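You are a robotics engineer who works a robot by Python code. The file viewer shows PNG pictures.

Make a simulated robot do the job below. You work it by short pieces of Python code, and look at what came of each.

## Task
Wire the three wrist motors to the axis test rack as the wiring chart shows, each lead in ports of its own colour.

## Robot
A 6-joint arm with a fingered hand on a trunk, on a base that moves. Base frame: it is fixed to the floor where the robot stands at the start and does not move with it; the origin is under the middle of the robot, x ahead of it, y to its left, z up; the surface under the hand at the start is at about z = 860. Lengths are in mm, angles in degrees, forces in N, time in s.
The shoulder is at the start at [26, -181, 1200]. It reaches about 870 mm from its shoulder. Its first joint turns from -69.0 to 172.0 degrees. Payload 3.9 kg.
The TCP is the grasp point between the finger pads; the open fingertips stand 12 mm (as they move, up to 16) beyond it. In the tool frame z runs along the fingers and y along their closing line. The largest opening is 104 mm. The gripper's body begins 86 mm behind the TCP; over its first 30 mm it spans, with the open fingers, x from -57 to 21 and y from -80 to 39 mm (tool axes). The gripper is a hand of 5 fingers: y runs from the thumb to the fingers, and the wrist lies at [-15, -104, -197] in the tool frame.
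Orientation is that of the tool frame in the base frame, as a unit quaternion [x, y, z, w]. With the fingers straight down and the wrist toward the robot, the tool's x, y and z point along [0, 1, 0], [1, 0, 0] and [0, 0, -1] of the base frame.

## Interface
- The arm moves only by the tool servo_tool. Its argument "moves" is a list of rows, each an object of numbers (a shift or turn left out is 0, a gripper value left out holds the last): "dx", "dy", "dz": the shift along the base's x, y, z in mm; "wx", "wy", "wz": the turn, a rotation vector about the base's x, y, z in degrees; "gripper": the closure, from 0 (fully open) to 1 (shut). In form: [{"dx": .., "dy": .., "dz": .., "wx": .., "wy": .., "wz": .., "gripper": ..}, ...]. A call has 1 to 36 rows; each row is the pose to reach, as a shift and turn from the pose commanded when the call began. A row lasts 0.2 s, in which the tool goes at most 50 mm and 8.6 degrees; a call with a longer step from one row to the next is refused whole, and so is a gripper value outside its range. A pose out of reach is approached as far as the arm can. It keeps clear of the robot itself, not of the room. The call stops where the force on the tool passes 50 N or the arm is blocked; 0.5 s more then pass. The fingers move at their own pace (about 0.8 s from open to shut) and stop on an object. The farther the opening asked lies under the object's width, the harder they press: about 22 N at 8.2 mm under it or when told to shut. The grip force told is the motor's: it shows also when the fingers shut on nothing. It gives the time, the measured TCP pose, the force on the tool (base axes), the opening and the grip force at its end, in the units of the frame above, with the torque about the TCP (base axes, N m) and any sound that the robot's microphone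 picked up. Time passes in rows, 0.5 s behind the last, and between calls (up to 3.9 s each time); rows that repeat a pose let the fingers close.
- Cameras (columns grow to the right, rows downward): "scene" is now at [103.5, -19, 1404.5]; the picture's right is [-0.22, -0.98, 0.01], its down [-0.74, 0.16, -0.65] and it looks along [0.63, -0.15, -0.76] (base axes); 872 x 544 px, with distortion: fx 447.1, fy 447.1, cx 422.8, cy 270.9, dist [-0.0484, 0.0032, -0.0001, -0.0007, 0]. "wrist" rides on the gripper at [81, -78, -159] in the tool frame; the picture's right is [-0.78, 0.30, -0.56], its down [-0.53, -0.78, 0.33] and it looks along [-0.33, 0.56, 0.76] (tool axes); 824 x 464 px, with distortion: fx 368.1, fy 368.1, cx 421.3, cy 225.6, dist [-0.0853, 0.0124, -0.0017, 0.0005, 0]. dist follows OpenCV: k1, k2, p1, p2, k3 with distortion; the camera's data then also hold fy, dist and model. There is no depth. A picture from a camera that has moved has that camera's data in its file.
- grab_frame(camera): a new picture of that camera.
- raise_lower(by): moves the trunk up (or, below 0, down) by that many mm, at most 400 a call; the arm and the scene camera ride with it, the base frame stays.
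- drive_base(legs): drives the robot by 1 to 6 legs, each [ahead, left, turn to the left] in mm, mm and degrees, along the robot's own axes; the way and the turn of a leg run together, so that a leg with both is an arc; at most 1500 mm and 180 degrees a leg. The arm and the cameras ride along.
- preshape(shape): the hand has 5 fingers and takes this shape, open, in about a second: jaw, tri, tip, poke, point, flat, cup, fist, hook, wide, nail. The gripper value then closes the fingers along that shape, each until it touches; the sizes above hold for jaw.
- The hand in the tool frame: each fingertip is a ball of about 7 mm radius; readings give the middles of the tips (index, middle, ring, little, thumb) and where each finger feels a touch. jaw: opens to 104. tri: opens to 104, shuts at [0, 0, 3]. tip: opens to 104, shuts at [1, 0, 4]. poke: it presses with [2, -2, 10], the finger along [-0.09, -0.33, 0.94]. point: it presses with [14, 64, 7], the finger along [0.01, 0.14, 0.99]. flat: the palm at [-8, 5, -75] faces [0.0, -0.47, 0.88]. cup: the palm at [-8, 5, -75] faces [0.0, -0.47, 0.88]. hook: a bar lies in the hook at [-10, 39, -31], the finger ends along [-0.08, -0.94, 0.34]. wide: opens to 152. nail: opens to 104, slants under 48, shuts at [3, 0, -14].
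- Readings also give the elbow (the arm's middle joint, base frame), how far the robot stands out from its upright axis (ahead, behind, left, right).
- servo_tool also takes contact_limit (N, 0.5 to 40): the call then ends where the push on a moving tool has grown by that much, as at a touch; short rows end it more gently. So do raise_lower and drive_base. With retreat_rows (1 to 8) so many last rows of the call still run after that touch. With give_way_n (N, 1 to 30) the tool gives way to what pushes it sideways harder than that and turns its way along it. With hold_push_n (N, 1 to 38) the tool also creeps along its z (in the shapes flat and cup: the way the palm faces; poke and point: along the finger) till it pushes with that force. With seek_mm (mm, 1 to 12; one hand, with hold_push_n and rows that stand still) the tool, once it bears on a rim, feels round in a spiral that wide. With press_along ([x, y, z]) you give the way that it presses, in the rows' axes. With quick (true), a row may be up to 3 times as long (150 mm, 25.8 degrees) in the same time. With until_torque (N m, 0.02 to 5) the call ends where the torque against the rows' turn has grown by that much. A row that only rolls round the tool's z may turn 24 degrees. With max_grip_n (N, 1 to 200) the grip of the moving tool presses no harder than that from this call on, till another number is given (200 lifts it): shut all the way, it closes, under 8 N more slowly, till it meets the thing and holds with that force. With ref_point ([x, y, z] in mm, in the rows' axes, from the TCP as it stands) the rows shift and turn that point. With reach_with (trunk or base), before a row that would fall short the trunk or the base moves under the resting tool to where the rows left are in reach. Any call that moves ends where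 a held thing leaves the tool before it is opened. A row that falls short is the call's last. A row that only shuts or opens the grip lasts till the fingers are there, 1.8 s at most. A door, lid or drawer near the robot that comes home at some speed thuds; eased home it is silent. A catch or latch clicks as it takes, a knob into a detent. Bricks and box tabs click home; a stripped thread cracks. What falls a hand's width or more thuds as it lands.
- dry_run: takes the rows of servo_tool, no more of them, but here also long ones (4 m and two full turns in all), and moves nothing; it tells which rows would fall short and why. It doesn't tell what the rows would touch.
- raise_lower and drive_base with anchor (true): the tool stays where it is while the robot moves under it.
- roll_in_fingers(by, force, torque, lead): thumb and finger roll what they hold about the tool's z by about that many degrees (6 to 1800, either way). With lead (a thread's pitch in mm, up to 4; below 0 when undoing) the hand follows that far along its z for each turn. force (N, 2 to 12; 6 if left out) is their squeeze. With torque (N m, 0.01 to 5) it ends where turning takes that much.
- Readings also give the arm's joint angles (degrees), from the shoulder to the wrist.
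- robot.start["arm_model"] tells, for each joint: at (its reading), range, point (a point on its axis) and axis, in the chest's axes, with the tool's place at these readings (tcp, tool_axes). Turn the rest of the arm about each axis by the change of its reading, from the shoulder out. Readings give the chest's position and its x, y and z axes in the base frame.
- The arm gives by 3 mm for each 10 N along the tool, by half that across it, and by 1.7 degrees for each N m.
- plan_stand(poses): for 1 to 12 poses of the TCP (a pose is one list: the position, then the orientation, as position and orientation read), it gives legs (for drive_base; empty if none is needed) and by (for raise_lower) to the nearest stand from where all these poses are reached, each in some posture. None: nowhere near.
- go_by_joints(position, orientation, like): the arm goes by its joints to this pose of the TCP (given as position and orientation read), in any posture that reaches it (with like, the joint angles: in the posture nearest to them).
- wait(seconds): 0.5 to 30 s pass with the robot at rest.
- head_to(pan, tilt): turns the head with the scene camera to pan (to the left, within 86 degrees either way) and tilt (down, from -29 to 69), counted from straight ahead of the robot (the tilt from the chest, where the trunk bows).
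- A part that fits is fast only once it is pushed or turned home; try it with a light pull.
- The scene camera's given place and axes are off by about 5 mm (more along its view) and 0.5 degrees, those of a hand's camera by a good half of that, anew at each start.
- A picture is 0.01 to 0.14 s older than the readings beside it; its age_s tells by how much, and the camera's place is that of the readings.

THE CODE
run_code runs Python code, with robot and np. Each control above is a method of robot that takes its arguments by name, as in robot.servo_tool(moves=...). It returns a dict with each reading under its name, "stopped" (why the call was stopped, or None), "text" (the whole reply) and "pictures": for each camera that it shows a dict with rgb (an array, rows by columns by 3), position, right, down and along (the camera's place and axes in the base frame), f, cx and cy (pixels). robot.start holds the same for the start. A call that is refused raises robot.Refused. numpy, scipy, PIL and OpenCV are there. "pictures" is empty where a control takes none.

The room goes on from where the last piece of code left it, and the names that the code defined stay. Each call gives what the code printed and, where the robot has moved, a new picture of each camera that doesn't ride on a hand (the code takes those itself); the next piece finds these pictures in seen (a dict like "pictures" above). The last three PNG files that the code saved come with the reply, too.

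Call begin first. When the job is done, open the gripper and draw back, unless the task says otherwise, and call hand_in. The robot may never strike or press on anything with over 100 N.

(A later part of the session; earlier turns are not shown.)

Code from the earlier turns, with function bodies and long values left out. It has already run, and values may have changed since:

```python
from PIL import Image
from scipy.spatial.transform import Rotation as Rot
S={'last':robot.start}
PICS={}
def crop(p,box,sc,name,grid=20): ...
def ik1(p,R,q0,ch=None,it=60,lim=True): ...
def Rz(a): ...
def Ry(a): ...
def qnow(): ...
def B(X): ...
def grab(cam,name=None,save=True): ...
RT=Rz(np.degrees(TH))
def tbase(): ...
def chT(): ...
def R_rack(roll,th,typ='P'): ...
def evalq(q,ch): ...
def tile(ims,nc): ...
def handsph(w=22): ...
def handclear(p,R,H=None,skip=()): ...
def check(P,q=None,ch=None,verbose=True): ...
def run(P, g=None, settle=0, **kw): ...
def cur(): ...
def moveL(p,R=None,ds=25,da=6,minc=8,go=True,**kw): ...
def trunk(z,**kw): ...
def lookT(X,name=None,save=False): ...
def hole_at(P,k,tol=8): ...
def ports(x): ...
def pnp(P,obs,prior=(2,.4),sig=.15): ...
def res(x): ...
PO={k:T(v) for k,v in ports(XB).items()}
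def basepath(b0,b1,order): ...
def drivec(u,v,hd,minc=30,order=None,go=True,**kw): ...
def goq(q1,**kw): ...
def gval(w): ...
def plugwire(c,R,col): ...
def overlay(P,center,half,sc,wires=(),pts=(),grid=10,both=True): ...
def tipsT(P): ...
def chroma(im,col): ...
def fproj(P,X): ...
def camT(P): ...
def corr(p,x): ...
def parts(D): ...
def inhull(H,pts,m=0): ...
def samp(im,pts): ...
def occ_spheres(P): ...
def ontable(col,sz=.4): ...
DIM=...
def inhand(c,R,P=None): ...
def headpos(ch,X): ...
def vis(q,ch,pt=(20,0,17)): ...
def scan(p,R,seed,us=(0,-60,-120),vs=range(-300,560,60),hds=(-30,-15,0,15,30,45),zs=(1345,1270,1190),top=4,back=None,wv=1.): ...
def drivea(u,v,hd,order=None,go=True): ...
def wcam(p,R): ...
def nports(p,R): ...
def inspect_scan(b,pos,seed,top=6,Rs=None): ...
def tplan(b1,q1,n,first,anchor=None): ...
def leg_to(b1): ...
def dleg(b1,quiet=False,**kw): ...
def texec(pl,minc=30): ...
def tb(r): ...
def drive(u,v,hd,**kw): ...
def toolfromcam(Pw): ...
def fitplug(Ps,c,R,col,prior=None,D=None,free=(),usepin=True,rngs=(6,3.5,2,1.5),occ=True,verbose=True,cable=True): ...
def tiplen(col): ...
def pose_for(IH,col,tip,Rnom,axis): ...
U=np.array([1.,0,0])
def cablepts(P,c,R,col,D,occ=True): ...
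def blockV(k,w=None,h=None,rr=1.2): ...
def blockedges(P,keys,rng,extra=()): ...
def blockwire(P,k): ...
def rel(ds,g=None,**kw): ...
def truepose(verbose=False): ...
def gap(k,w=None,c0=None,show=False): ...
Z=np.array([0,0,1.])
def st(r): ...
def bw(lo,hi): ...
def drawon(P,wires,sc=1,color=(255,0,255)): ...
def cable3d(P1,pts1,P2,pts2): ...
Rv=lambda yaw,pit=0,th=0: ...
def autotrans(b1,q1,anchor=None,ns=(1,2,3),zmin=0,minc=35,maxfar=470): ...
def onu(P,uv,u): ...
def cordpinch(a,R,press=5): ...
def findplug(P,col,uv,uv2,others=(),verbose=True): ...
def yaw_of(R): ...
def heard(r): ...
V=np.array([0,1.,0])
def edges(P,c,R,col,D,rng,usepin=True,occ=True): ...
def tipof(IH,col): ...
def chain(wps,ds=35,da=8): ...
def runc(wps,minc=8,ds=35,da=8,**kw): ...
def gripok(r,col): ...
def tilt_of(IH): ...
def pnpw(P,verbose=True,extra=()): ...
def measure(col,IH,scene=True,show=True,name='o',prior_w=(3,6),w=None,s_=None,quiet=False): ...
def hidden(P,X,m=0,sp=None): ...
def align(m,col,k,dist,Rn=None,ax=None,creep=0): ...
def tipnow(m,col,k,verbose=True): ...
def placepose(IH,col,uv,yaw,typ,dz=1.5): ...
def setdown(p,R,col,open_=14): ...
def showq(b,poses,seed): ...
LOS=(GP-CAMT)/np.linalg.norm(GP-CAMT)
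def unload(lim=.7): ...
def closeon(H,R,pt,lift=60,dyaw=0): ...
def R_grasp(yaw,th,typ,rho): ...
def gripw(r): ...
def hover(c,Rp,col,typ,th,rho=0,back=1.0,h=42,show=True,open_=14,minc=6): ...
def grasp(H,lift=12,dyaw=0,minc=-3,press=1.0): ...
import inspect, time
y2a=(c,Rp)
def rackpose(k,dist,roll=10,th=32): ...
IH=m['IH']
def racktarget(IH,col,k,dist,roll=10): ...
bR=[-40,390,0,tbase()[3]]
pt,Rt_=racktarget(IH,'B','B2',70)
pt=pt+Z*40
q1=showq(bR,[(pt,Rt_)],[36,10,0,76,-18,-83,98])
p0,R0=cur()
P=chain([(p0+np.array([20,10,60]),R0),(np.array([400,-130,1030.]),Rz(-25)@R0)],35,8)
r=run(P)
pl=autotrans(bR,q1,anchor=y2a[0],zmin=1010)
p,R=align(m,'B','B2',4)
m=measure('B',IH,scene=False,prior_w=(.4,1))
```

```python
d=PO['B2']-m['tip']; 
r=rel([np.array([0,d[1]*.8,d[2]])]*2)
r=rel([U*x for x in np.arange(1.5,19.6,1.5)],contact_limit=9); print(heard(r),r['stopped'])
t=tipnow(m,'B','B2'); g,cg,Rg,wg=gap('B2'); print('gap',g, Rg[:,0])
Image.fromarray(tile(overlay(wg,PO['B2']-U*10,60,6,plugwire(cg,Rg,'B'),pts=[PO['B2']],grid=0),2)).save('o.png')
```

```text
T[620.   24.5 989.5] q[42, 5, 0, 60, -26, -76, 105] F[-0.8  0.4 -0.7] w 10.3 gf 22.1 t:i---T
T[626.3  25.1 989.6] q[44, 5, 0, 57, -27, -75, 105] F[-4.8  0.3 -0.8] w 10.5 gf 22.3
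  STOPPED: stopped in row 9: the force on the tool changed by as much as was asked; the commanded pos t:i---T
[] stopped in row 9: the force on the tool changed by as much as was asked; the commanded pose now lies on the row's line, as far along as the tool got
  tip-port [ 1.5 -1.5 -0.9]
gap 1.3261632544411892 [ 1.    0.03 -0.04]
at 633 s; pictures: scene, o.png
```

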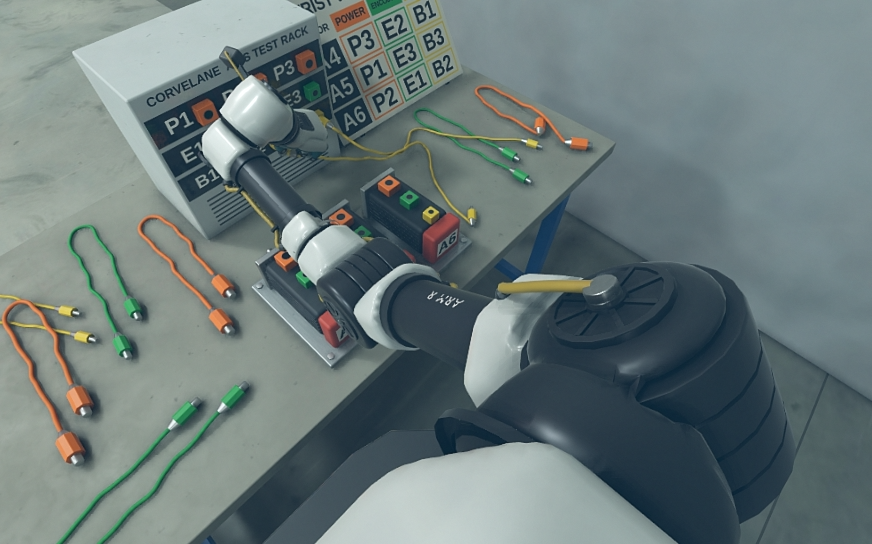

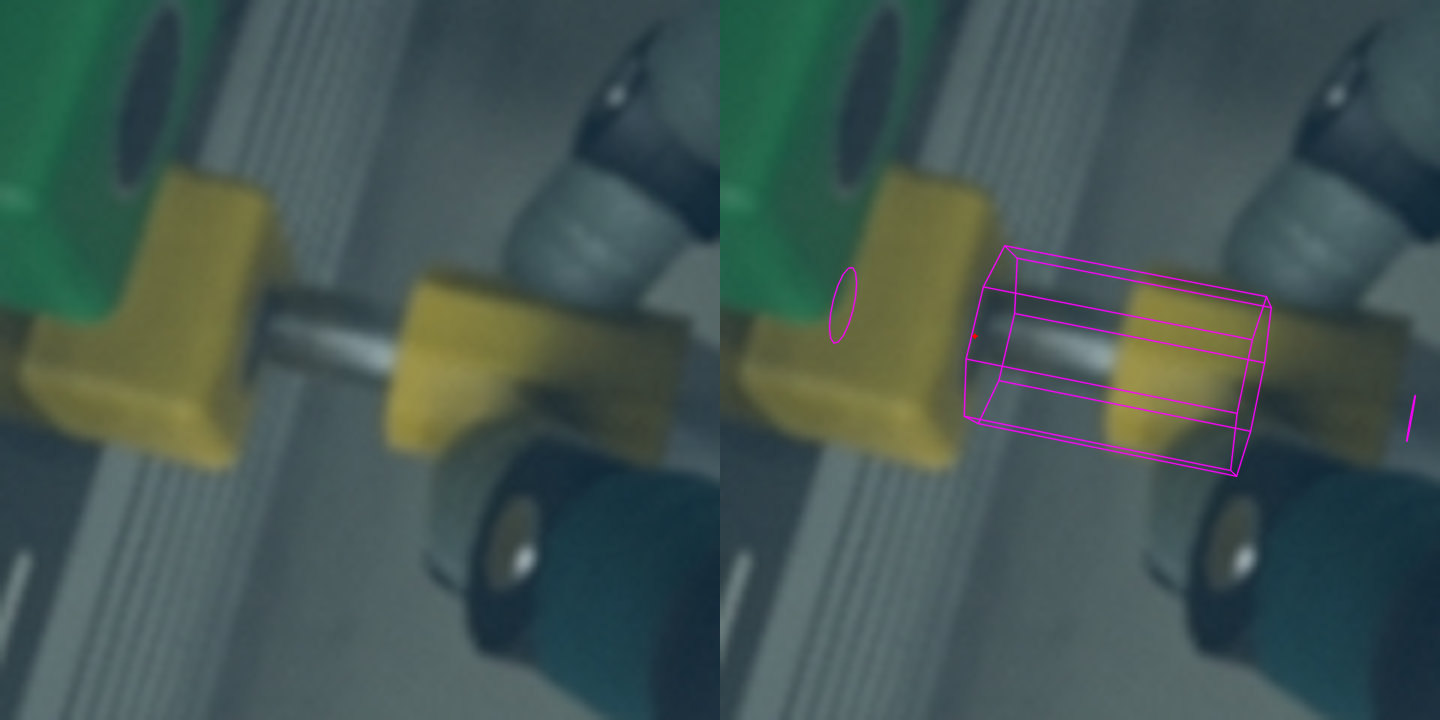

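```python
r=rel([V*1.0]*2)
r=rel([Z*0]*4,hold_push_n=13,press_along=list(RT@U),seek_mm=4); print(r['text'])
def gap2(k,m,show=True):
    col=k[0]; a=U if len(k)==2 else -Z
    w=pnpw(grab('wrist','w',False),False); p,R=toolfromcam(w); c0=p+R@m['IH'][0]
    d=(PO[k]-c0)@a; c0=PO[k]-a*max(d,DIM[col]['L']/2)
    g,cg,Rg,wg=gap(k,w,c0); t=p+R@tipof(m['IH'],col)-PO[k]
    print('  gap %.1f'%g,'axis',np.round(Rg[:,0],3),'tip by hand',np.round(t,1),'TCP true',np.round(p,1))
    if show: Image.fromarray(tile(overlay(wg,PO[k]-a*10,60,6,plugwire(cg,Rg,col),pts=[PO[k]],grid=0),2)).save('o.png')
    return g
gap2('B2',m)
```

```text
T[625.7  26.3 989.8] q[44, 5, 0, 57, -27, -75, 106] F[-5.1 -1.6  1. ] w 10.4 gf 21.5 t:i---T
T[628.   24.2 994.7] q[46, 5, 0, 54, -27, -76, 106] F[-8.6  2.6  0.9] w 9.7 gf 21.7 t:i---T mF[-6.   0.   0.4]
  the tool went since the first touch: [2.2, -1.4, 4.5]
clock: 650.1
position: [585.0, -229.7, 994.7]
orientation: [0.926, -0.258, 0.273, -0.017]
force: [-6.8, 5.8, 0.9]
mean force: [-5.46, 2.41, 0.38]
wrist_torque: [0.03, 0.05, 0.12]
grip_width: 9.7
grasp_force: 21.7
shape: tip
fingertips: [[1.7, 9.5, 4.6], [-8.0, -1.6, -59.0], [-25.5, -4.9, -66.1], [-37.0, -4.7, -70.8], [0.9, -13.0, 2.5]]
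touch: [[2.2, 8.0, 4.3], -, -, -, [1.0, -8.7, 1.6]]
joint angles: [45.9, 4.7, 0.0, 54.5, -26.9, -76.0, 105.6]
elbow: [279.9, 76.6, 1119.4]
joints allow a turn about the tool's z of: [40.0, -160.0]
the tool went since the first touch: [2.2, -1.4, 4.5]
trunk travel left (down, up): [-430.0, 27.0]
robot x, y, heading: [123.4, 373.6, -23.8]
stands out: [682.0, 307.0, 296.0, 415.0]
chest position: [91.3, 383.1, 1326.1]
chest axes: [[0.9152, -0.403, -0.0024], [0.403, 0.9152, 0.0018], [0.0015, -0.0026, 1.0]]
head pan, tilt: [-46.4, 54.5]
  gap 12.4 axis [ 1.    0.08 -0.02] tip by hand [ 3.5 -1.1  3.1] TCP true [627.8  25.3 993.7]
at 650 s; pictures: scene, o.png
```

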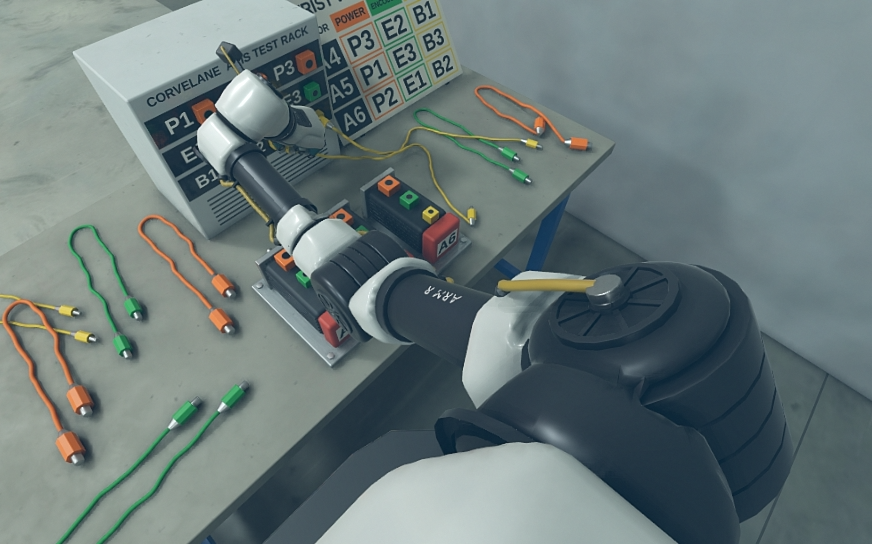

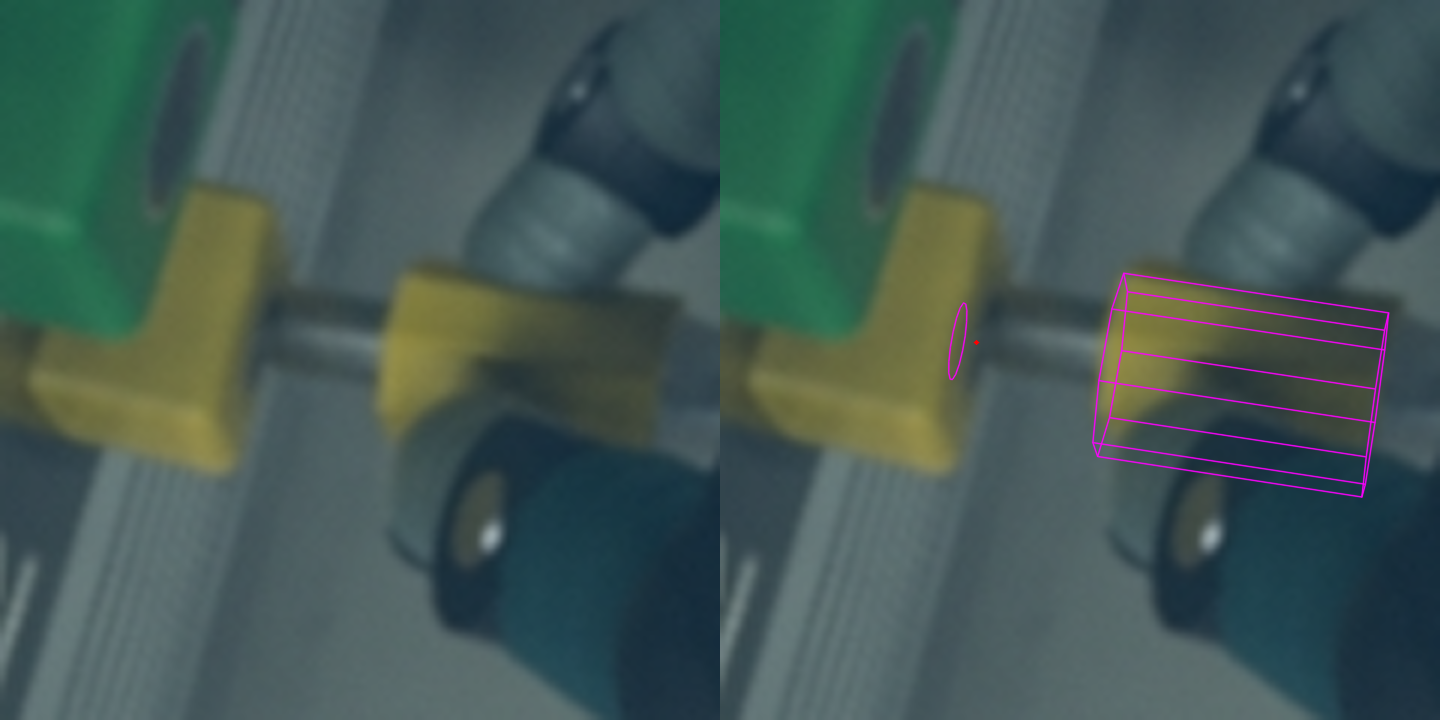

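```python
r=rel([-U*2,-U*5,-U*10,-U*20])
def inspect_pose(k,th,yaw=45,roll=30,off=(-120,-80,75)):
    return PO[k]+np.array(off,float),Rz(yaw)@R_rack(roll,th)
def findinspect(IH,col,k):
    ch=chT(); p0,R0=cur(); q0=qnow(); best=None; th=tilt_of(IH)
    for yaw in (0,15,30,45):
        for roll in (10,20,30,40,50):
            for du,dv,dz in ((-70,0,30),(-90,-40,40),(-120,-80,75),(-100,-100,40),(-70,-60,30)):
                p,R=inspect_pose(k,th,yaw,roll,(du,dv,dz)); q,ok=ik1(p,R,q0,ch)
                if not ok: continue
                e=evalq(q,ch)
                if e['m']<8 or e['cl']<25 or e['sc']<30 or e['sv']<.15 or handclear(p,R)[0]<25: continue
                v,d,L=vis(q,ch,tipof(IH,col)); v2=vis(q,ch,IH[0])[0]
                ang=np.degrees(np.arccos(abs(d@LOS)))
                sc=min(v,12)*2+min(v2,0)+min(ang,70)*.5-np.abs(q-q0).max()*.2-L*.02
                if best is None or sc>best[0]: best=(sc,p,R,q,(yaw,roll,du,dv,dz),v,v2,ang,L)
    print('  inspect',best[4],np.round(best[3]),'vis %.0f %.0f ang %.0f L %.0f'%best[5:]); return best[1],best[2]
t0=time.time(); pi_,Ri_=findinspect(IH,'B','B2'); print(time.time()-t0)
moveL(pi_,Ri_,ds=30,da=8,settle=1); lookT(pi_)
m=measure('B',IH)
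```

```text
T[612.9  25.2 993.1] q[42, 5, 0, 62, -26, -79, 104] F[-0.5 -0.6  0.3] w 10.4 gf 22.1 t:i---T
  inspect (30, 50, -120, -80, 75) [  52.   36.    0.   56.   48. -100.   69.] vis 12 -3 ang 77 L 786
0.8031456470489502
check ok True {'m': 15.36, 'cl': 84.59, 'sc': 217.01, 'sv': 0.18} hand (30.6, 'B3plug', 2) jump 12 qend [  52.   36.    0.   56.   48. -100.   69.]
T[ 532.2  -52.7 1064. ] q[51, 36, 0, 58, 48, -101, 70] F[0.9 0.5 0.6] w 10.3 gf 22.0 t:i---T
  pnp holes 10 edges 284 [ 1.2  0.4 -0.2] sd [0.14 0.16 0.11]
  in hand c [ 0.1 -0.5  4.2] tilt 34.9 skew 4.2 | tip [ 554.4  -36.6 1059.4] axis [ 0.87  0.48 -0.09] | true-cmd [-0.8 -1.   0.4] [74, 32]
at 655 s; pictures: scene, o.png
```

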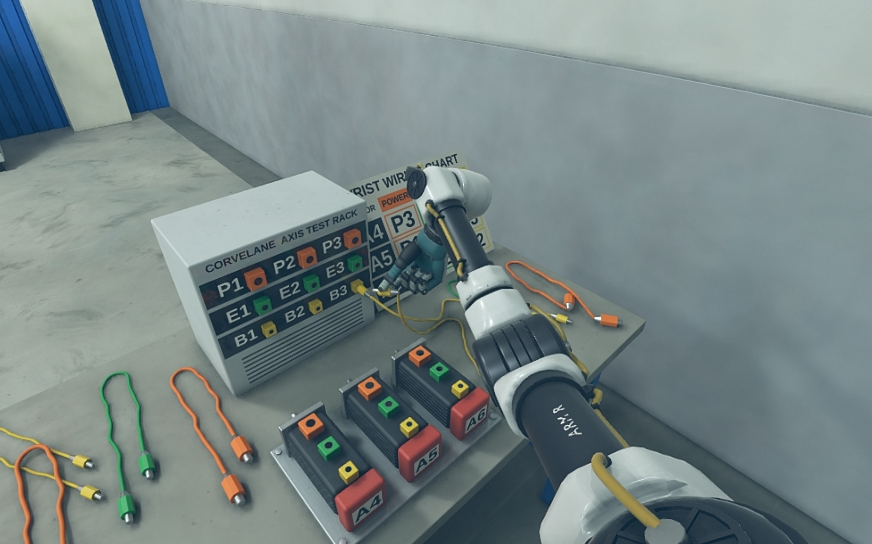

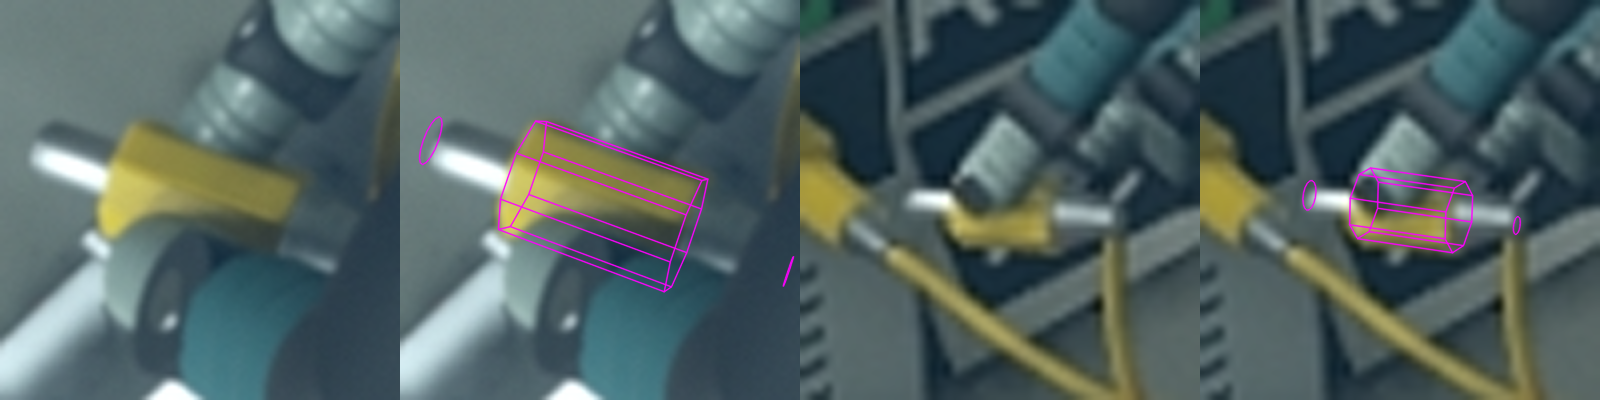

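```python
IH=m['IH']
def axis_of(k): return U if len(k)==2 else -Z
def servo(IH,col,k,dist=2.5,off=np.zeros(3),n=4,tol=.45,scene=False,pw=(.3,.8)):
    a=axis_of(k)
    for i in range(n+1):
        m=measure(col,IH,scene=scene,prior_w=pw,show=False,quiet=True); e=PO[k]+off-a*dist-m['tip']; lat=e-a*(e@a)
        print('   err',np.round(-e,1))
        if (np.linalg.norm(lat)<tol and abs(e@a)<1.5) or i==n: break
        rel([lat*.7+a*(e@a)*(abs(e@a)>1)]*2)
    return m
def showm(m,col,k,name='o'):
    Image.fromarray(tile(overlay(m['w'],PO[k]-axis_of(k)*12,60,6,plugwire(m['c'],m['R'],col),pts=[PO[k]],grid=0),2)).save(name+'.png')
p,R=align(m,'B','B2',40,Rn=R_rack(10,tilt_of(IH))); moveL(p,R,ds=30,da=8)
m=measure('B',IH,scene=False,prior_w=(.3,.8),show=False)
p,R=align(m,'B','B2',3.5); moveL(p,R,ds=12,settle=1,minc=2)
m=servo(IH,'B','B2'); showm(m,'B','B2')
```

```text
check ok True {'m': 18.07, 'cl': 72.48, 'sc': 173.41, 'sv': 0.25} hand (38.7, 'B3plug', 3) jump 12 qend [ 32.   7.   0.  78. -20. -76.  97.]
T[585.8  28.7 991.8] q[31, 8, 0, 78, -19, -76, 98] F[-0.2 -0.2 -0.5] w 10.0 gf 21.9 t:i---T
  pnp holes 5 edges 171 [1.8 1.6 1.2] sd [0.11 0.12 0.07]
  in hand c [-1.  -0.7  3.1] tilt 36.2 skew -3.1 | tip [610.8  32.6 988. ] axis [0.99 0.13 0.  ] | true-cmd [-1.  -0.2 -0.1] [68]
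check ok True {'m': 27.78, 'cl': 71.64, 'sc': 181.62, 'sv': 0.36} hand (17.9, 'rackports', 7) jump 5 qend [ 41.   5.   0.  61. -27. -72. 107.]
T[621.2  24.7 991.4] q[40, 5, 0, 63, -26, -73, 107] F[-0.5  0.1  0. ] w 10.0 gf 22.1 t:i---T
  in hand c [-1.3 -0.6  3.2] tilt 38.1 skew -3.8 | tip [647.8  27.7 987.2] axis [ 1.    0.02 -0.03] | true-cmd [-2.2 -1.3 -0. ] [72]
   err [-2.4 -0.7 -0.9]
T[624.6  27.  992.3] q[40, 5, 0, 62, -27, -73, 107] F[0.1 0.  0. ] w 10.0 gf 22.4 t:i---T
  in hand c [-1.  -0.8  3.3] tilt 36.3 skew -4.0 | tip [650.5  29.3 988. ] axis [1.   0.02 0.01] | true-cmd [-2.2 -0.5 -0.8] [69]
   err [ 0.3  0.8 -0.1]
T[624.9  26.3 992.2] q[40, 5, 0, 62, -27, -73, 107] F[ 0.6 -1.1 -1. ] w 10.0 gf 21.6 t:i---T
  in hand c [-1.  -0.5  3.3] tilt 36.6 skew -3.1 | tip [650.7  27.1 988.6] axis [ 1.    0.01 -0.  ] | true-cmd [-2.1 -1.4 -0. ] [74]
   err [ 0.5 -1.4  0.5]
T[624.3  28.5 991.3] q[40, 5, 0, 62, -27, -73, 107] F[ 0.2 -0.8 -0.2] w 10.0 gf 22.0 t:i---T
  in hand c [-1.  -0.6  3.3] tilt 37.1 skew -3.2 | tip [650.9  28.3 988.2] axis [ 1.    0.01 -0.01] | true-cmd [-1.9 -1.3  0.1] [70]
   err [ 0.7 -0.2  0.1]
at 661 s; pictures: scene, o.png
```

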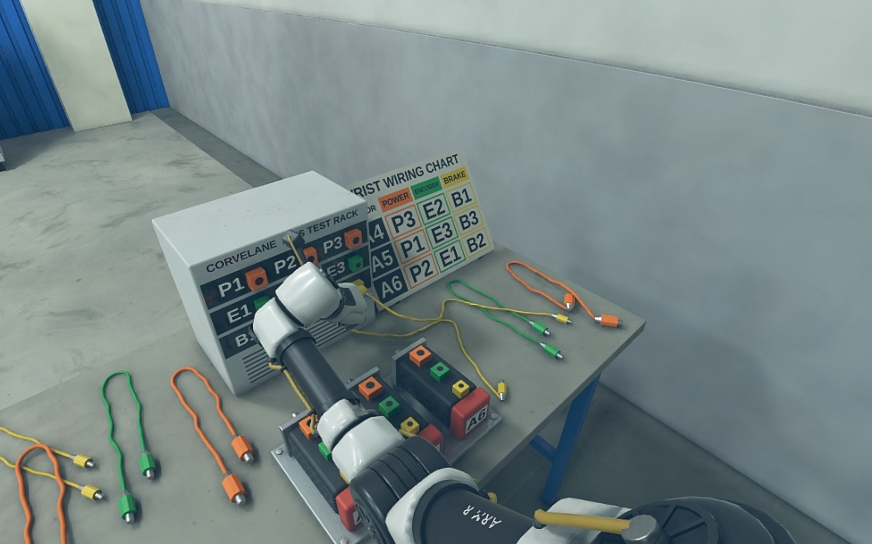

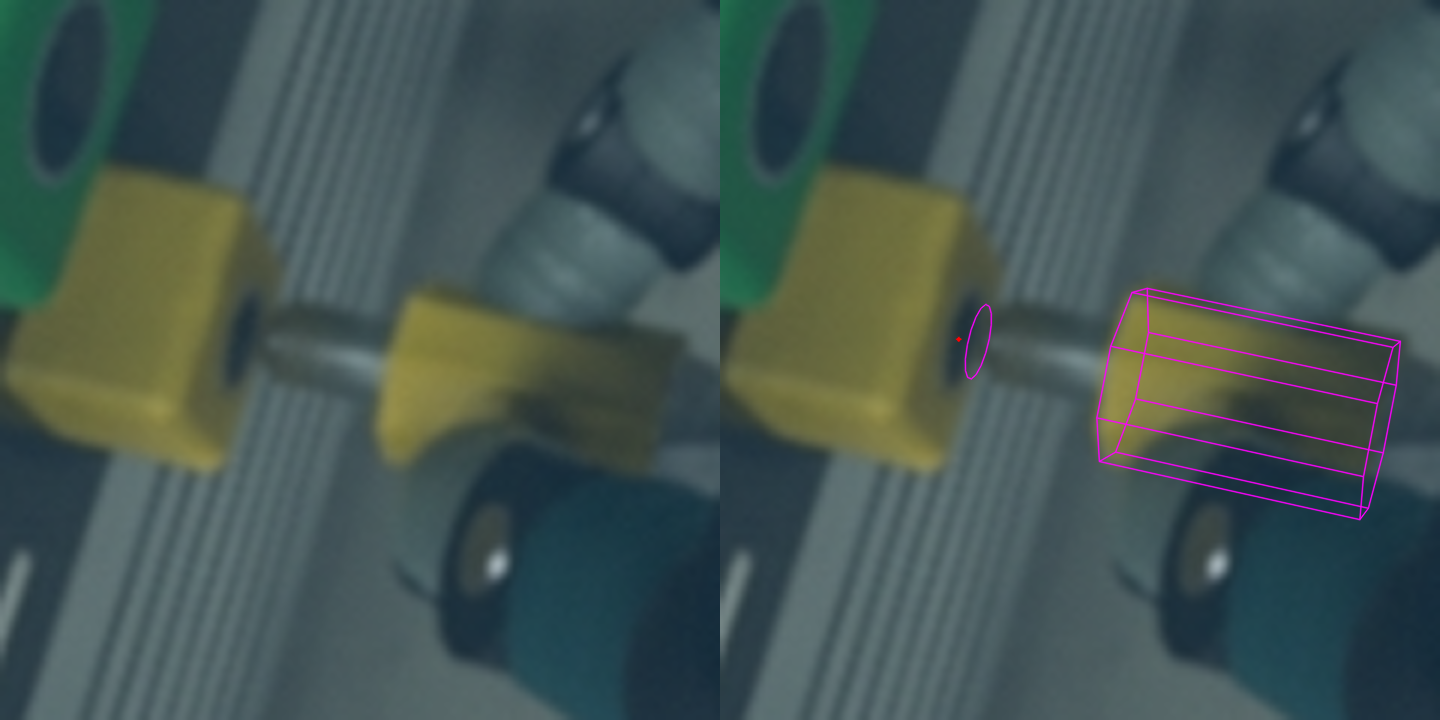

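```python
r=rel([U*x for x in np.arange(1.5,18.1,1.5)],contact_limit=8); print(heard(r),r['stopped'])
g=gap2('B2',m)
```

```text
T[629.2  26.4 992.5] q[42, 5, 0, 60, -27, -73, 107] F[-4.4 -0.3  0.9] w 10.0 gf 22.1
  STOPPED: stopped in row 7: the force on the tool changed by as much as was asked; the commanded pos t:i---T
[] stopped in row 7: the force on the tool changed by as much as was asked; the commanded pose now lies on the row's line, as far along as the tool got
  gap 13.1 axis [ 1.    0.08 -0.02] tip by hand [ 1.6 -0.5 -0.2] TCP true [628.   26.7 991.6]
at 663 s; pictures: scene, o.png
```

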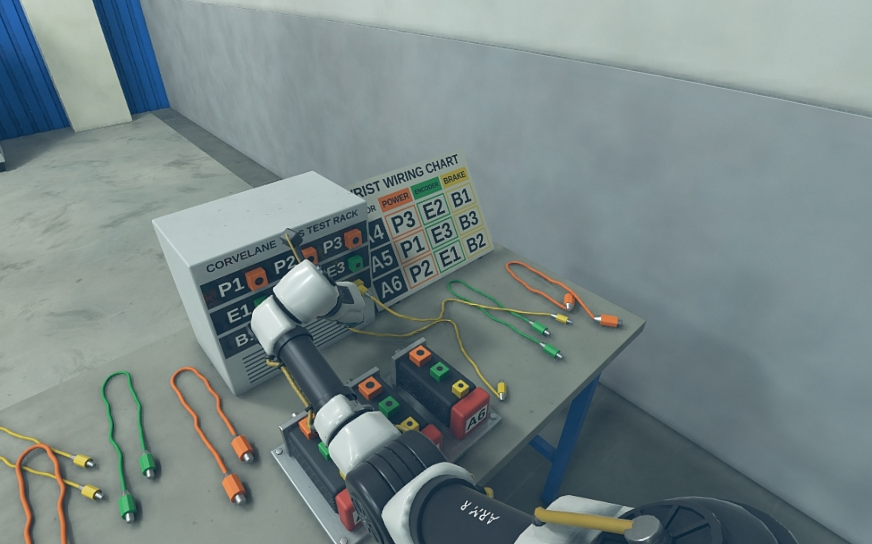

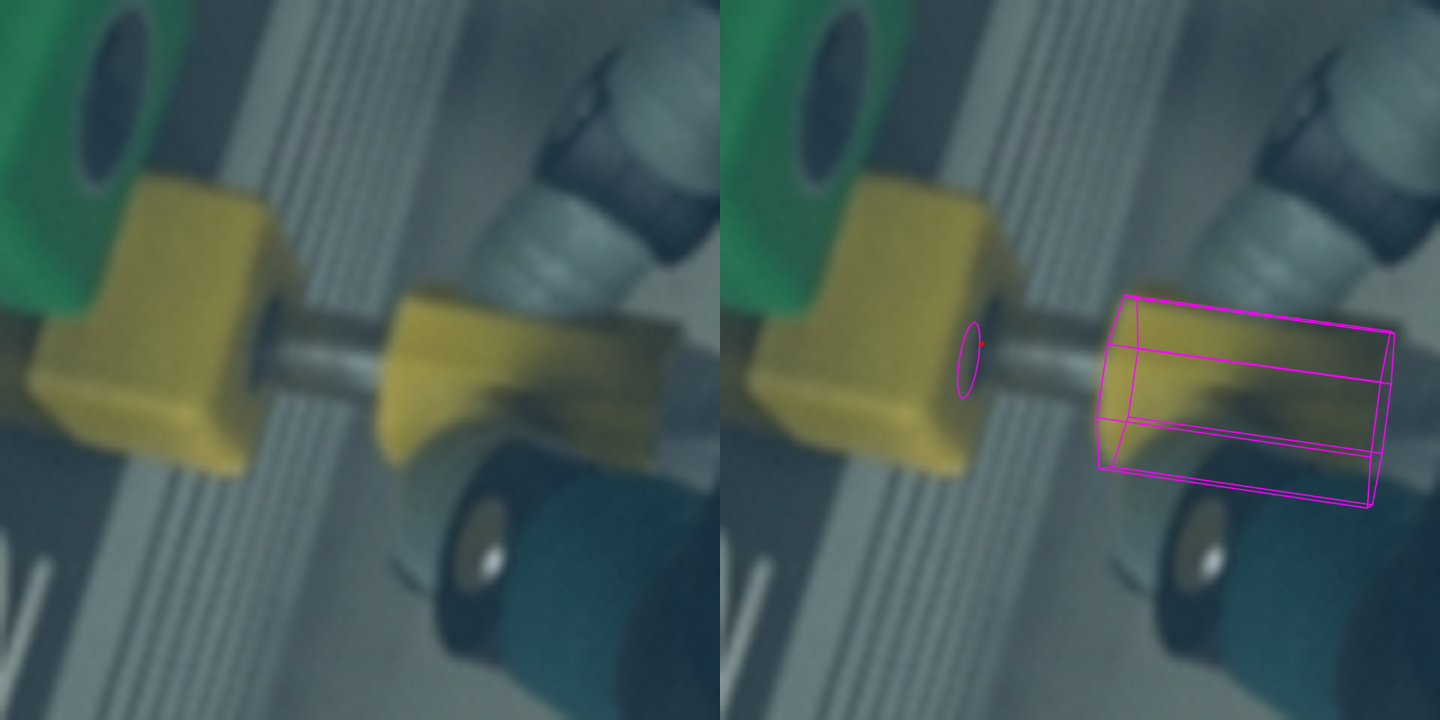

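```python
def wcrop(w,sc=5): return crop(w,(350,255,460,335),sc,None,0)
ims=[wcrop(grab('wrist','w',False))]; print(S['last']['fingertips'][0],S['last']['fingertips'][4],S['last']['touch'])
r=rel([-U*2,-U*5,-U*10,-U*20]); ims.append(wcrop(grab('wrist','w',False))); print(S['last']['fingertips'][0],S['last']['fingertips'][4],S['last']['touch'])
moveL(pi_,Ri_,ds=30,da=8,settle=1); s_=lookT(pi_,'s'); w=grab('wrist','w',False); ims.append(wcrop(w)); print(S['last']['fingertips'][0],S['last']['fingertips'][4],S['last']['touch'])
m2=measure('B',IH,w=w,s_=s_,name='o2')
Image.fromarray(tile(ims,3)).save('o.png')
```

```text
[0.7, 8.8, 2.3] [-1.1, -12.3, 1.8] [[0.8, 7.5, 2.7], None, None, None, [0.7, -8.1, 2.4]]
T[609.2  27.3 993.1] q[38, 5, 0, 67, -26, -75, 106] F[ 0.2 -1.1 -0.5] w 10.1 gf 22.1 t:i---T
[2.1, 8.7, 2.4] [-0.7, -12.5, 2.5] [[1.9, 6.6, 2.7], None, None, None, [1.3, -8.3, 1.9]]
check ok True {'m': 15.23, 'cl': 85.27, 'sc': 203.57, 'sv': 0.18} hand (32.3, 'B3plug', 2) jump 13 qend [  52.   36.    0.   56.   48. -100.   69.]
T[ 533.3  -50.9 1061.1] q[51, 36, 0, 58, 48, -100, 70] F[-0.7 -0.6  0.3] w 9.9 gf 21.6 t:i---T
[2.2, 9.0, 3.6] [2.6, -12.3, 1.9] [[2.0, 7.7, 4.4], None, None, None, [1.5, -7.7, 2.4]]
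  pnp holes 8 edges 264 [1.2 1.4 0.2] sd [0.14 0.17 0.13]
  in hand c [-0.   0.3  4.6] tilt 34.5 skew 1.4 | tip [ 555.5  -35.7 1057.6] axis [ 0.86  0.51 -0.04] | true-cmd [ 0.3 -0.5 -1.8] [78, 31]
at 667 s; pictures: scene, o2.png, o.png
```

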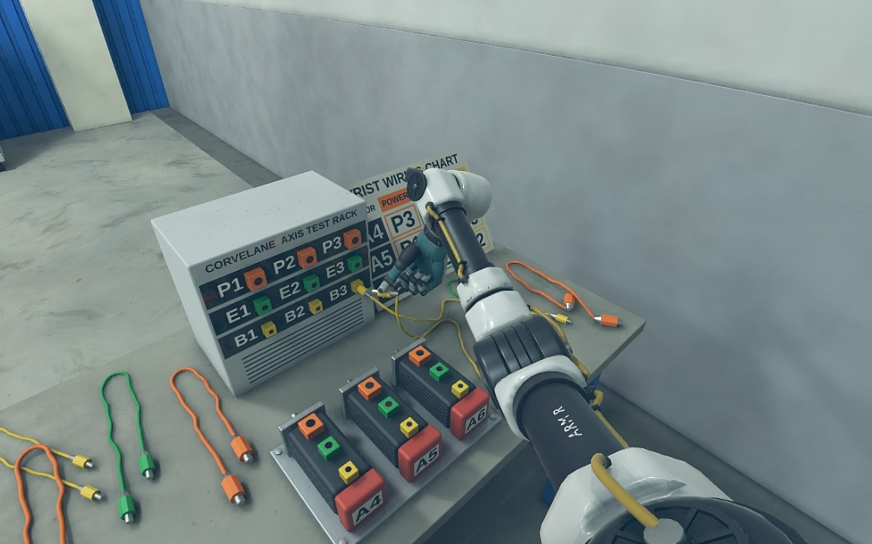

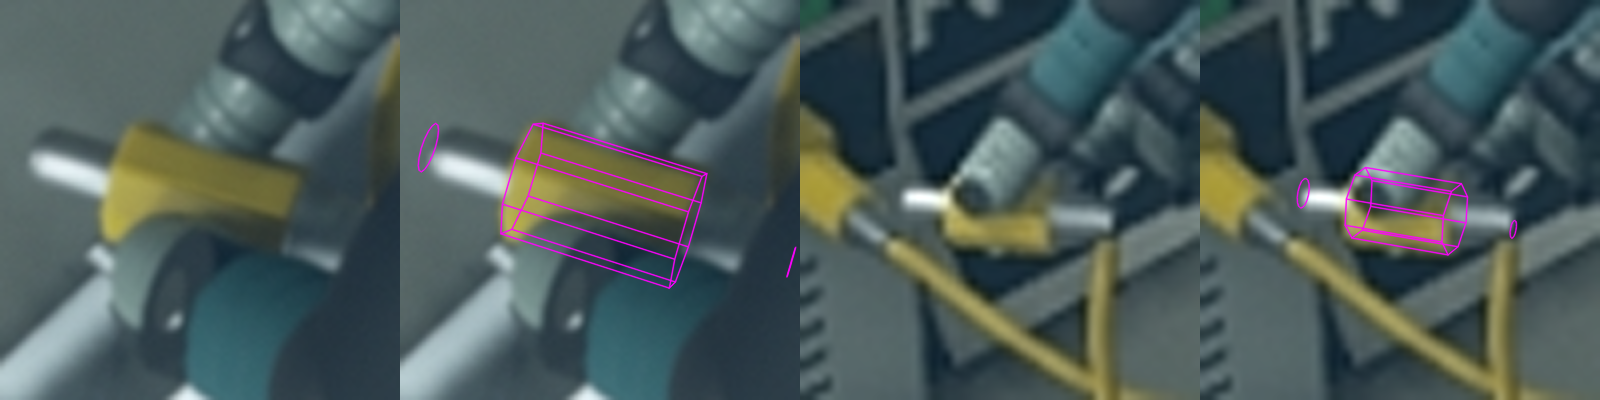

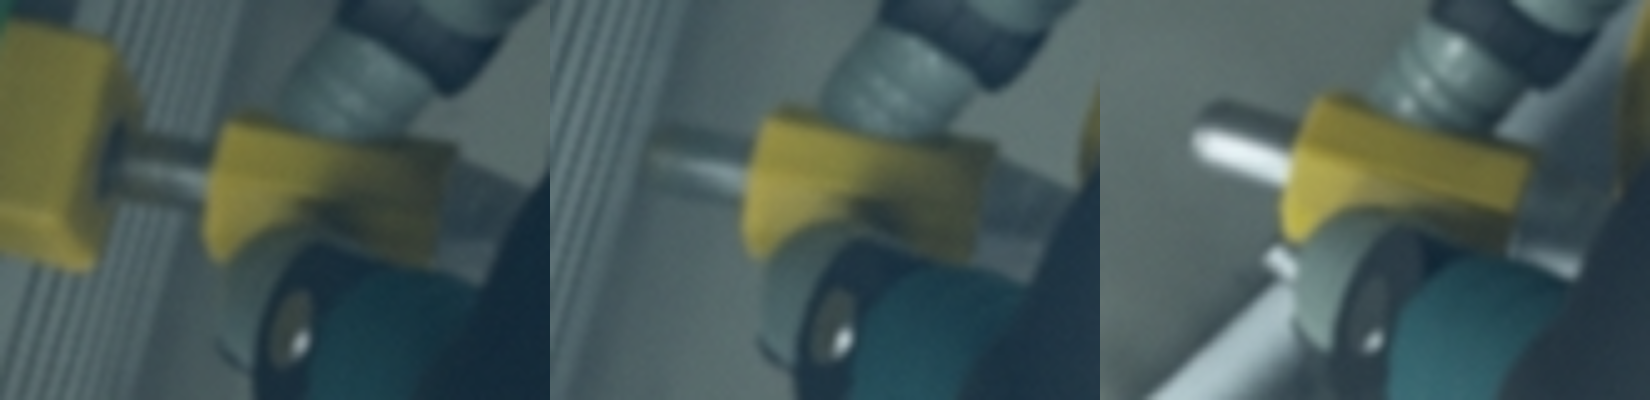

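```python
ma=measure('B',IH,scene=False,prior_w=(1,30),w=w,show=False)
mb=measure('B',IH,prior_w=(3,30),w=w,s_=s_,show=False)
Image.fromarray(tile(overlay(s_,mb['c'],20,18,plugwire(ma['c'],ma['R'],'B'),grid=5),2)).save('o.png')
```

```text
  pnp holes 8 edges 264 [1.2 1.4 0.2] sd [0.14 0.17 0.13]
  in hand c [ 0.7 -0.2  3.3] tilt 34.0 skew 1.0 | tip [ 555.8  -36.4 1059.2] axis [ 0.86  0.51 -0.03] | true-cmd [ 0.3 -0.5 -1.8] [77]
  pnp holes 8 edges 264 [1.2 1.4 0.2] sd [0.14 0.17 0.13]
  in hand c [-0.   0.3  4.6] tilt 34.5 skew 1.3 | tip [ 555.5  -35.7 1057.6] axis [ 0.86  0.51 -0.04] | true-cmd [ 0.3 -0.5 -1.8] [78, 31]
at 667 s; pictures: o.png
```

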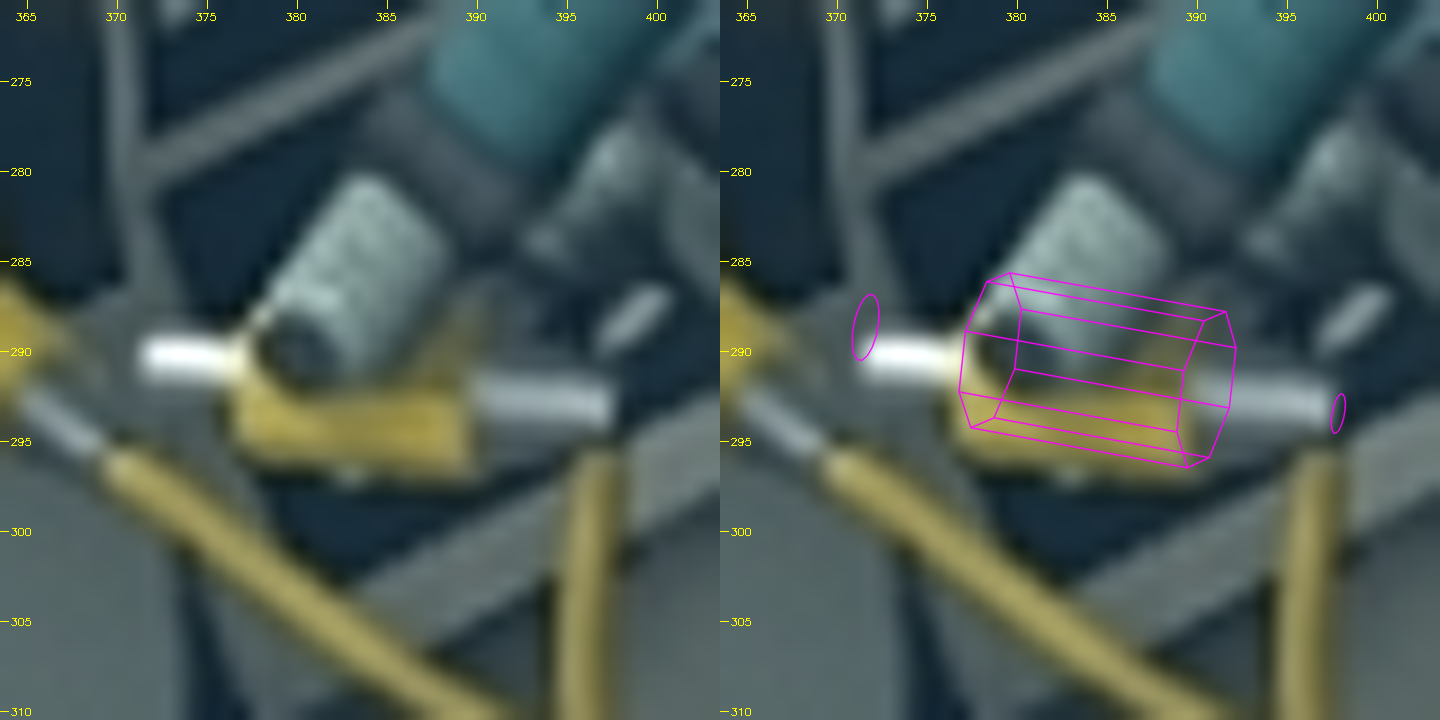

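```python
def retilt(IH,dt,dc=(0,0,0)): return (IH[0]+np.array(dc,float),Ry(-dt)@IH[1])
IH=retilt(mb['IH'],4); print(tilt_of(IH))
def peck(IH,col,k,offs=(0,1.4,-1.4,2.8,-2.8),lim=7,scene=False):
    a=axis_of(k)
    for s in offs:
        l=-cur()[1]@LOS; l=l-a*(l@a); l/=np.linalg.norm(l)
        off=l*s if np.isscalar(s) else np.array(s,float)
        m=servo(IH,col,k,off=off,scene=scene,pw=(.15,.3))
        d0=(m['tip']-PO[k])@a
        r=rel([a*x for x in np.linspace(1,7.5-d0,8)],contact_limit=lim)
        t=tipnow(m,col,k); print('  PECK',s,'depth %.1f'%(t@a),heard(r))
        if t@a>3.2: return m,True
        rel([-a*2,-a*(t@a+3),-a*(t@a+3)])
    return m,False
def toport(IH,col,k,roll=10,Rn=None,minc=2):
    Rn=R_rack(roll,tilt_of(IH)) if Rn is None else Rn; a=axis_of(k)
    p,R=pose_for(IH,col,PO[k]-a*35,Rn,a); moveL(p,R,ds=30,da=8,settle=1)
    m=measure(col,IH,scene=False,prior_w=(.15,.3),show=False)
    p,R=align(m,col,k,3.5); moveL(p,R,ds=12,settle=1,minc=minc); return m
toport(IH,'B','B2')
m,ok=peck(IH,'B','B2'); gap2('B2',m)
```

```text
38.481983112363366
check ok True {'m': 18.64, 'cl': 71.08, 'sc': 169.64, 'sv': 0.25} hand (38.3, 'B3plug', 2) jump 13 qend [ 31.   6.   0.  76. -23. -74. 103.]
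T[590.   27.9 991.2] q[31, 6, 0, 77, -23, -74, 103] F[-0.1 -0.1 -0.6] w 9.7 gf 22.0 t:i---T
  pnp holes 5 edges 172 [-0.7  2.   0.8] sd [0.16 0.11 0.09]
  in hand c [-0.8  0.2  4.2] tilt 38.5 skew 0.8 | tip [617.   28.5 986.3] axis [1.   0.01 0.01] | true-cmd [ 0.2 -0.2 -1.8] [54]
check ok True {'m': 28.58, 'cl': 70.03, 'sc': 178.39, 'sv': 0.38} hand (20.3, 'rackports', 0) jump 4 qend [ 38.   6.   0.  66. -24. -70. 105.]
T[622.3  27.4 992.8] q[37, 6, 0, 67, -24, -70, 105] F[ 0.8  0.1 -0.6] w 9.7 gf 22.0 t:i---T
  in hand c [-2.1  0.2  3.6] tilt 40.6 skew -4.0 | tip [647.9  31.  987.6] axis [ 1.    0.09 -0.02] | true-cmd [ 0.4 -0.1 -1.6] [87]
   err [-2.3  2.5 -0.5]
T[625.8  27.  991.5] q[38, 6, 0, 66, -24, -70, 105] F[ 0.3  0.  -1. ] w 9.8 gf 22.0 t:i---T
  in hand c [-2.   0.1  3.6] tilt 40.3 skew -3.7 | tip [650.4  29.1 987.9] axis [ 1.    0.08 -0.01] | true-cmd [ 0.4 -0.1 -1.8] [75]
   err [ 0.2  0.6 -0.2]
T[626.   26.7 991.7] q[38, 6, 0, 66, -24, -70, 105] F[ 0.3 -0.4  0.5] w 9.9 gf 22.3 t:i---T
  in hand c [-1.8  0.3  3.7] tilt 39.9 skew -2.8 | tip [651.   28.1 988.3] axis [ 1.    0.07 -0.01] | true-cmd [ 0.8 -0.  -1.8] [96]
   err [ 0.7 -0.4  0.1]
T[632.1  26.1 992.9] q[40, 6, 0, 63, -24, -69, 105] F[-5.5 -0.8  0.7] w 9.9 gf 22.0 t:i---T
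  tip-port [ 5.1 -0.8  0.6]
  PECK 0 depth 5.1 []
  gap 10.1 axis [0.98 0.17 0.03] tip by hand [ 5.  -1.   0.6] TCP true [631.6  25.4 993. ]
at 674 s; pictures: scene, o.png
```

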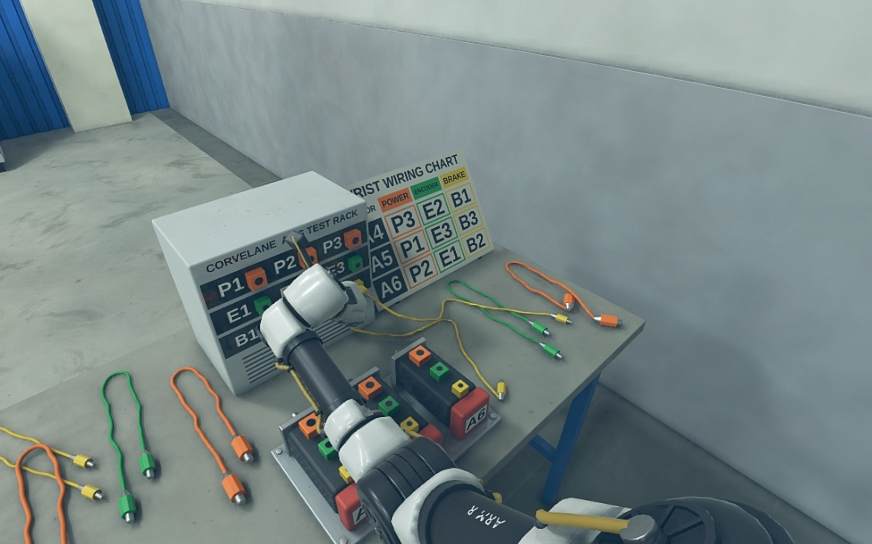

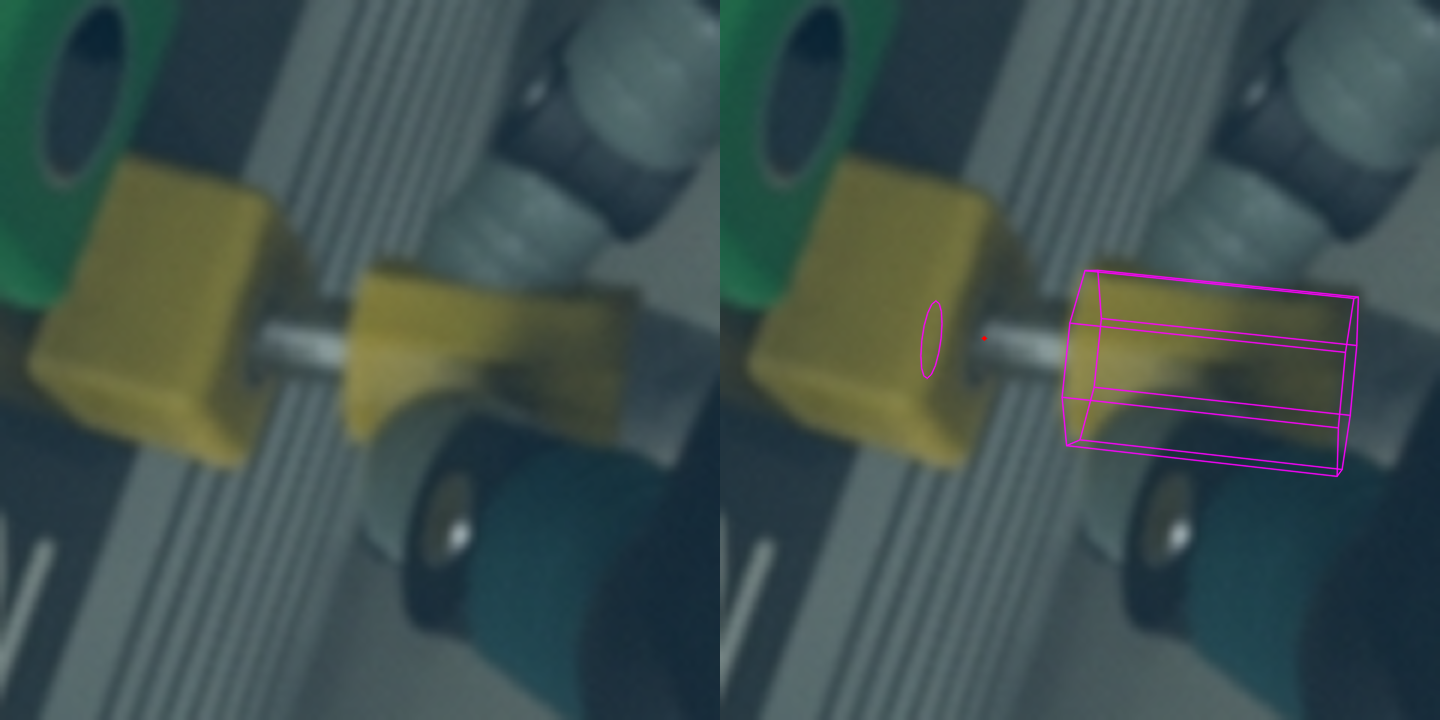

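```python
def gapinfo(k,m):
    col=k[0]; a=axis_of(k); L=DIM[col]['L']
    w=pnpw(grab('wrist','w',False),False); p,R=toolfromcam(w); w['tcp']=(B(p),RT@R); c0=p+R@m['IH'][0]
    d=max((PO[k]-c0)@a,L/2); c0=c0+a*((PO[k]-c0)@a-d)
    ax=PO[k]+a*2-c0; ax/=np.linalg.norm(ax); R0=R@m['IH'][1]; v=np.cross(R0[:,0],ax); R0=Rot.from_rotvec(v).as_matrix()@R0
    los=R@LOS
    def prior(c,RR):
        e=c+RR[:,0]*((PO[k]-c)@a+1)/(RR[:,0]@a)-PO[k]-a
        return np.r_[e/.5,(c-c0)@los/.7]
    c,RR,_=fitplug([w],c0,R0,col,prior,usepin=False,verbose=False,cable=False); g=(PO[k]-c)@a-L/2
    lat=c-PO[k]; lat-=a*(lat@a)
    print('  gap %.1f'%g,'axis',np.round(RR[:,0],2),'body off',np.round(lat,1),'in hand',np.round(R.T@(c-p),1),S['fit'][0])
    return g,lat,c,RR,w
def showg(G,k): Image.fromarray(tile(overlay(G[4],PO[k]-axis_of(k)*10,60,6,plugwire(G[2],G[3],k[0]),pts=[PO[k]],grid=0),2)).save('o.png')
G=gapinfo('B2',m)
r=rel([-G[1]*.5,-G[1],-G[1]]); G=gapinfo('B2',m)
r=rel([U*x-G[1]*x/4*.7 for x in (1,2,3,4)]+[U*4-G[1]*.7],contact_limit=10); print(heard(r)); G=gapinfo('B2',m); showg(G,'B2')
```

```text
gap 9.4 axis [0.98 0.18 0.05] body off [ 0.  -2.5  1.3] in hand [-2.1  0.   2.8] [44]
T[632.   24.4 993.1] q[40, 6, 0, 63, -25, -69, 105] F[-4.8 -1.1  0.7] w 9.9 gf 21.9 t:i---T
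  gap 8.9 axis [0.99 0.11 0.05] body off [ 0.  -2.2  1.2] in hand [-1.9  0.5  2.8] [42]
T[635.1  26.7 991.7] q[40, 5, 0, 62, -25, -68, 106] F[-8.  -0.6  1.9] w 9.8 gf 21.8 t:i---T
[]
  gap 5.7 axis [1.   0.07 0.05] body off [ 0.  -0.2  0.4] in hand [-1.2  0.2  3.3] [38]
at 676 s; pictures: scene, o.png
```

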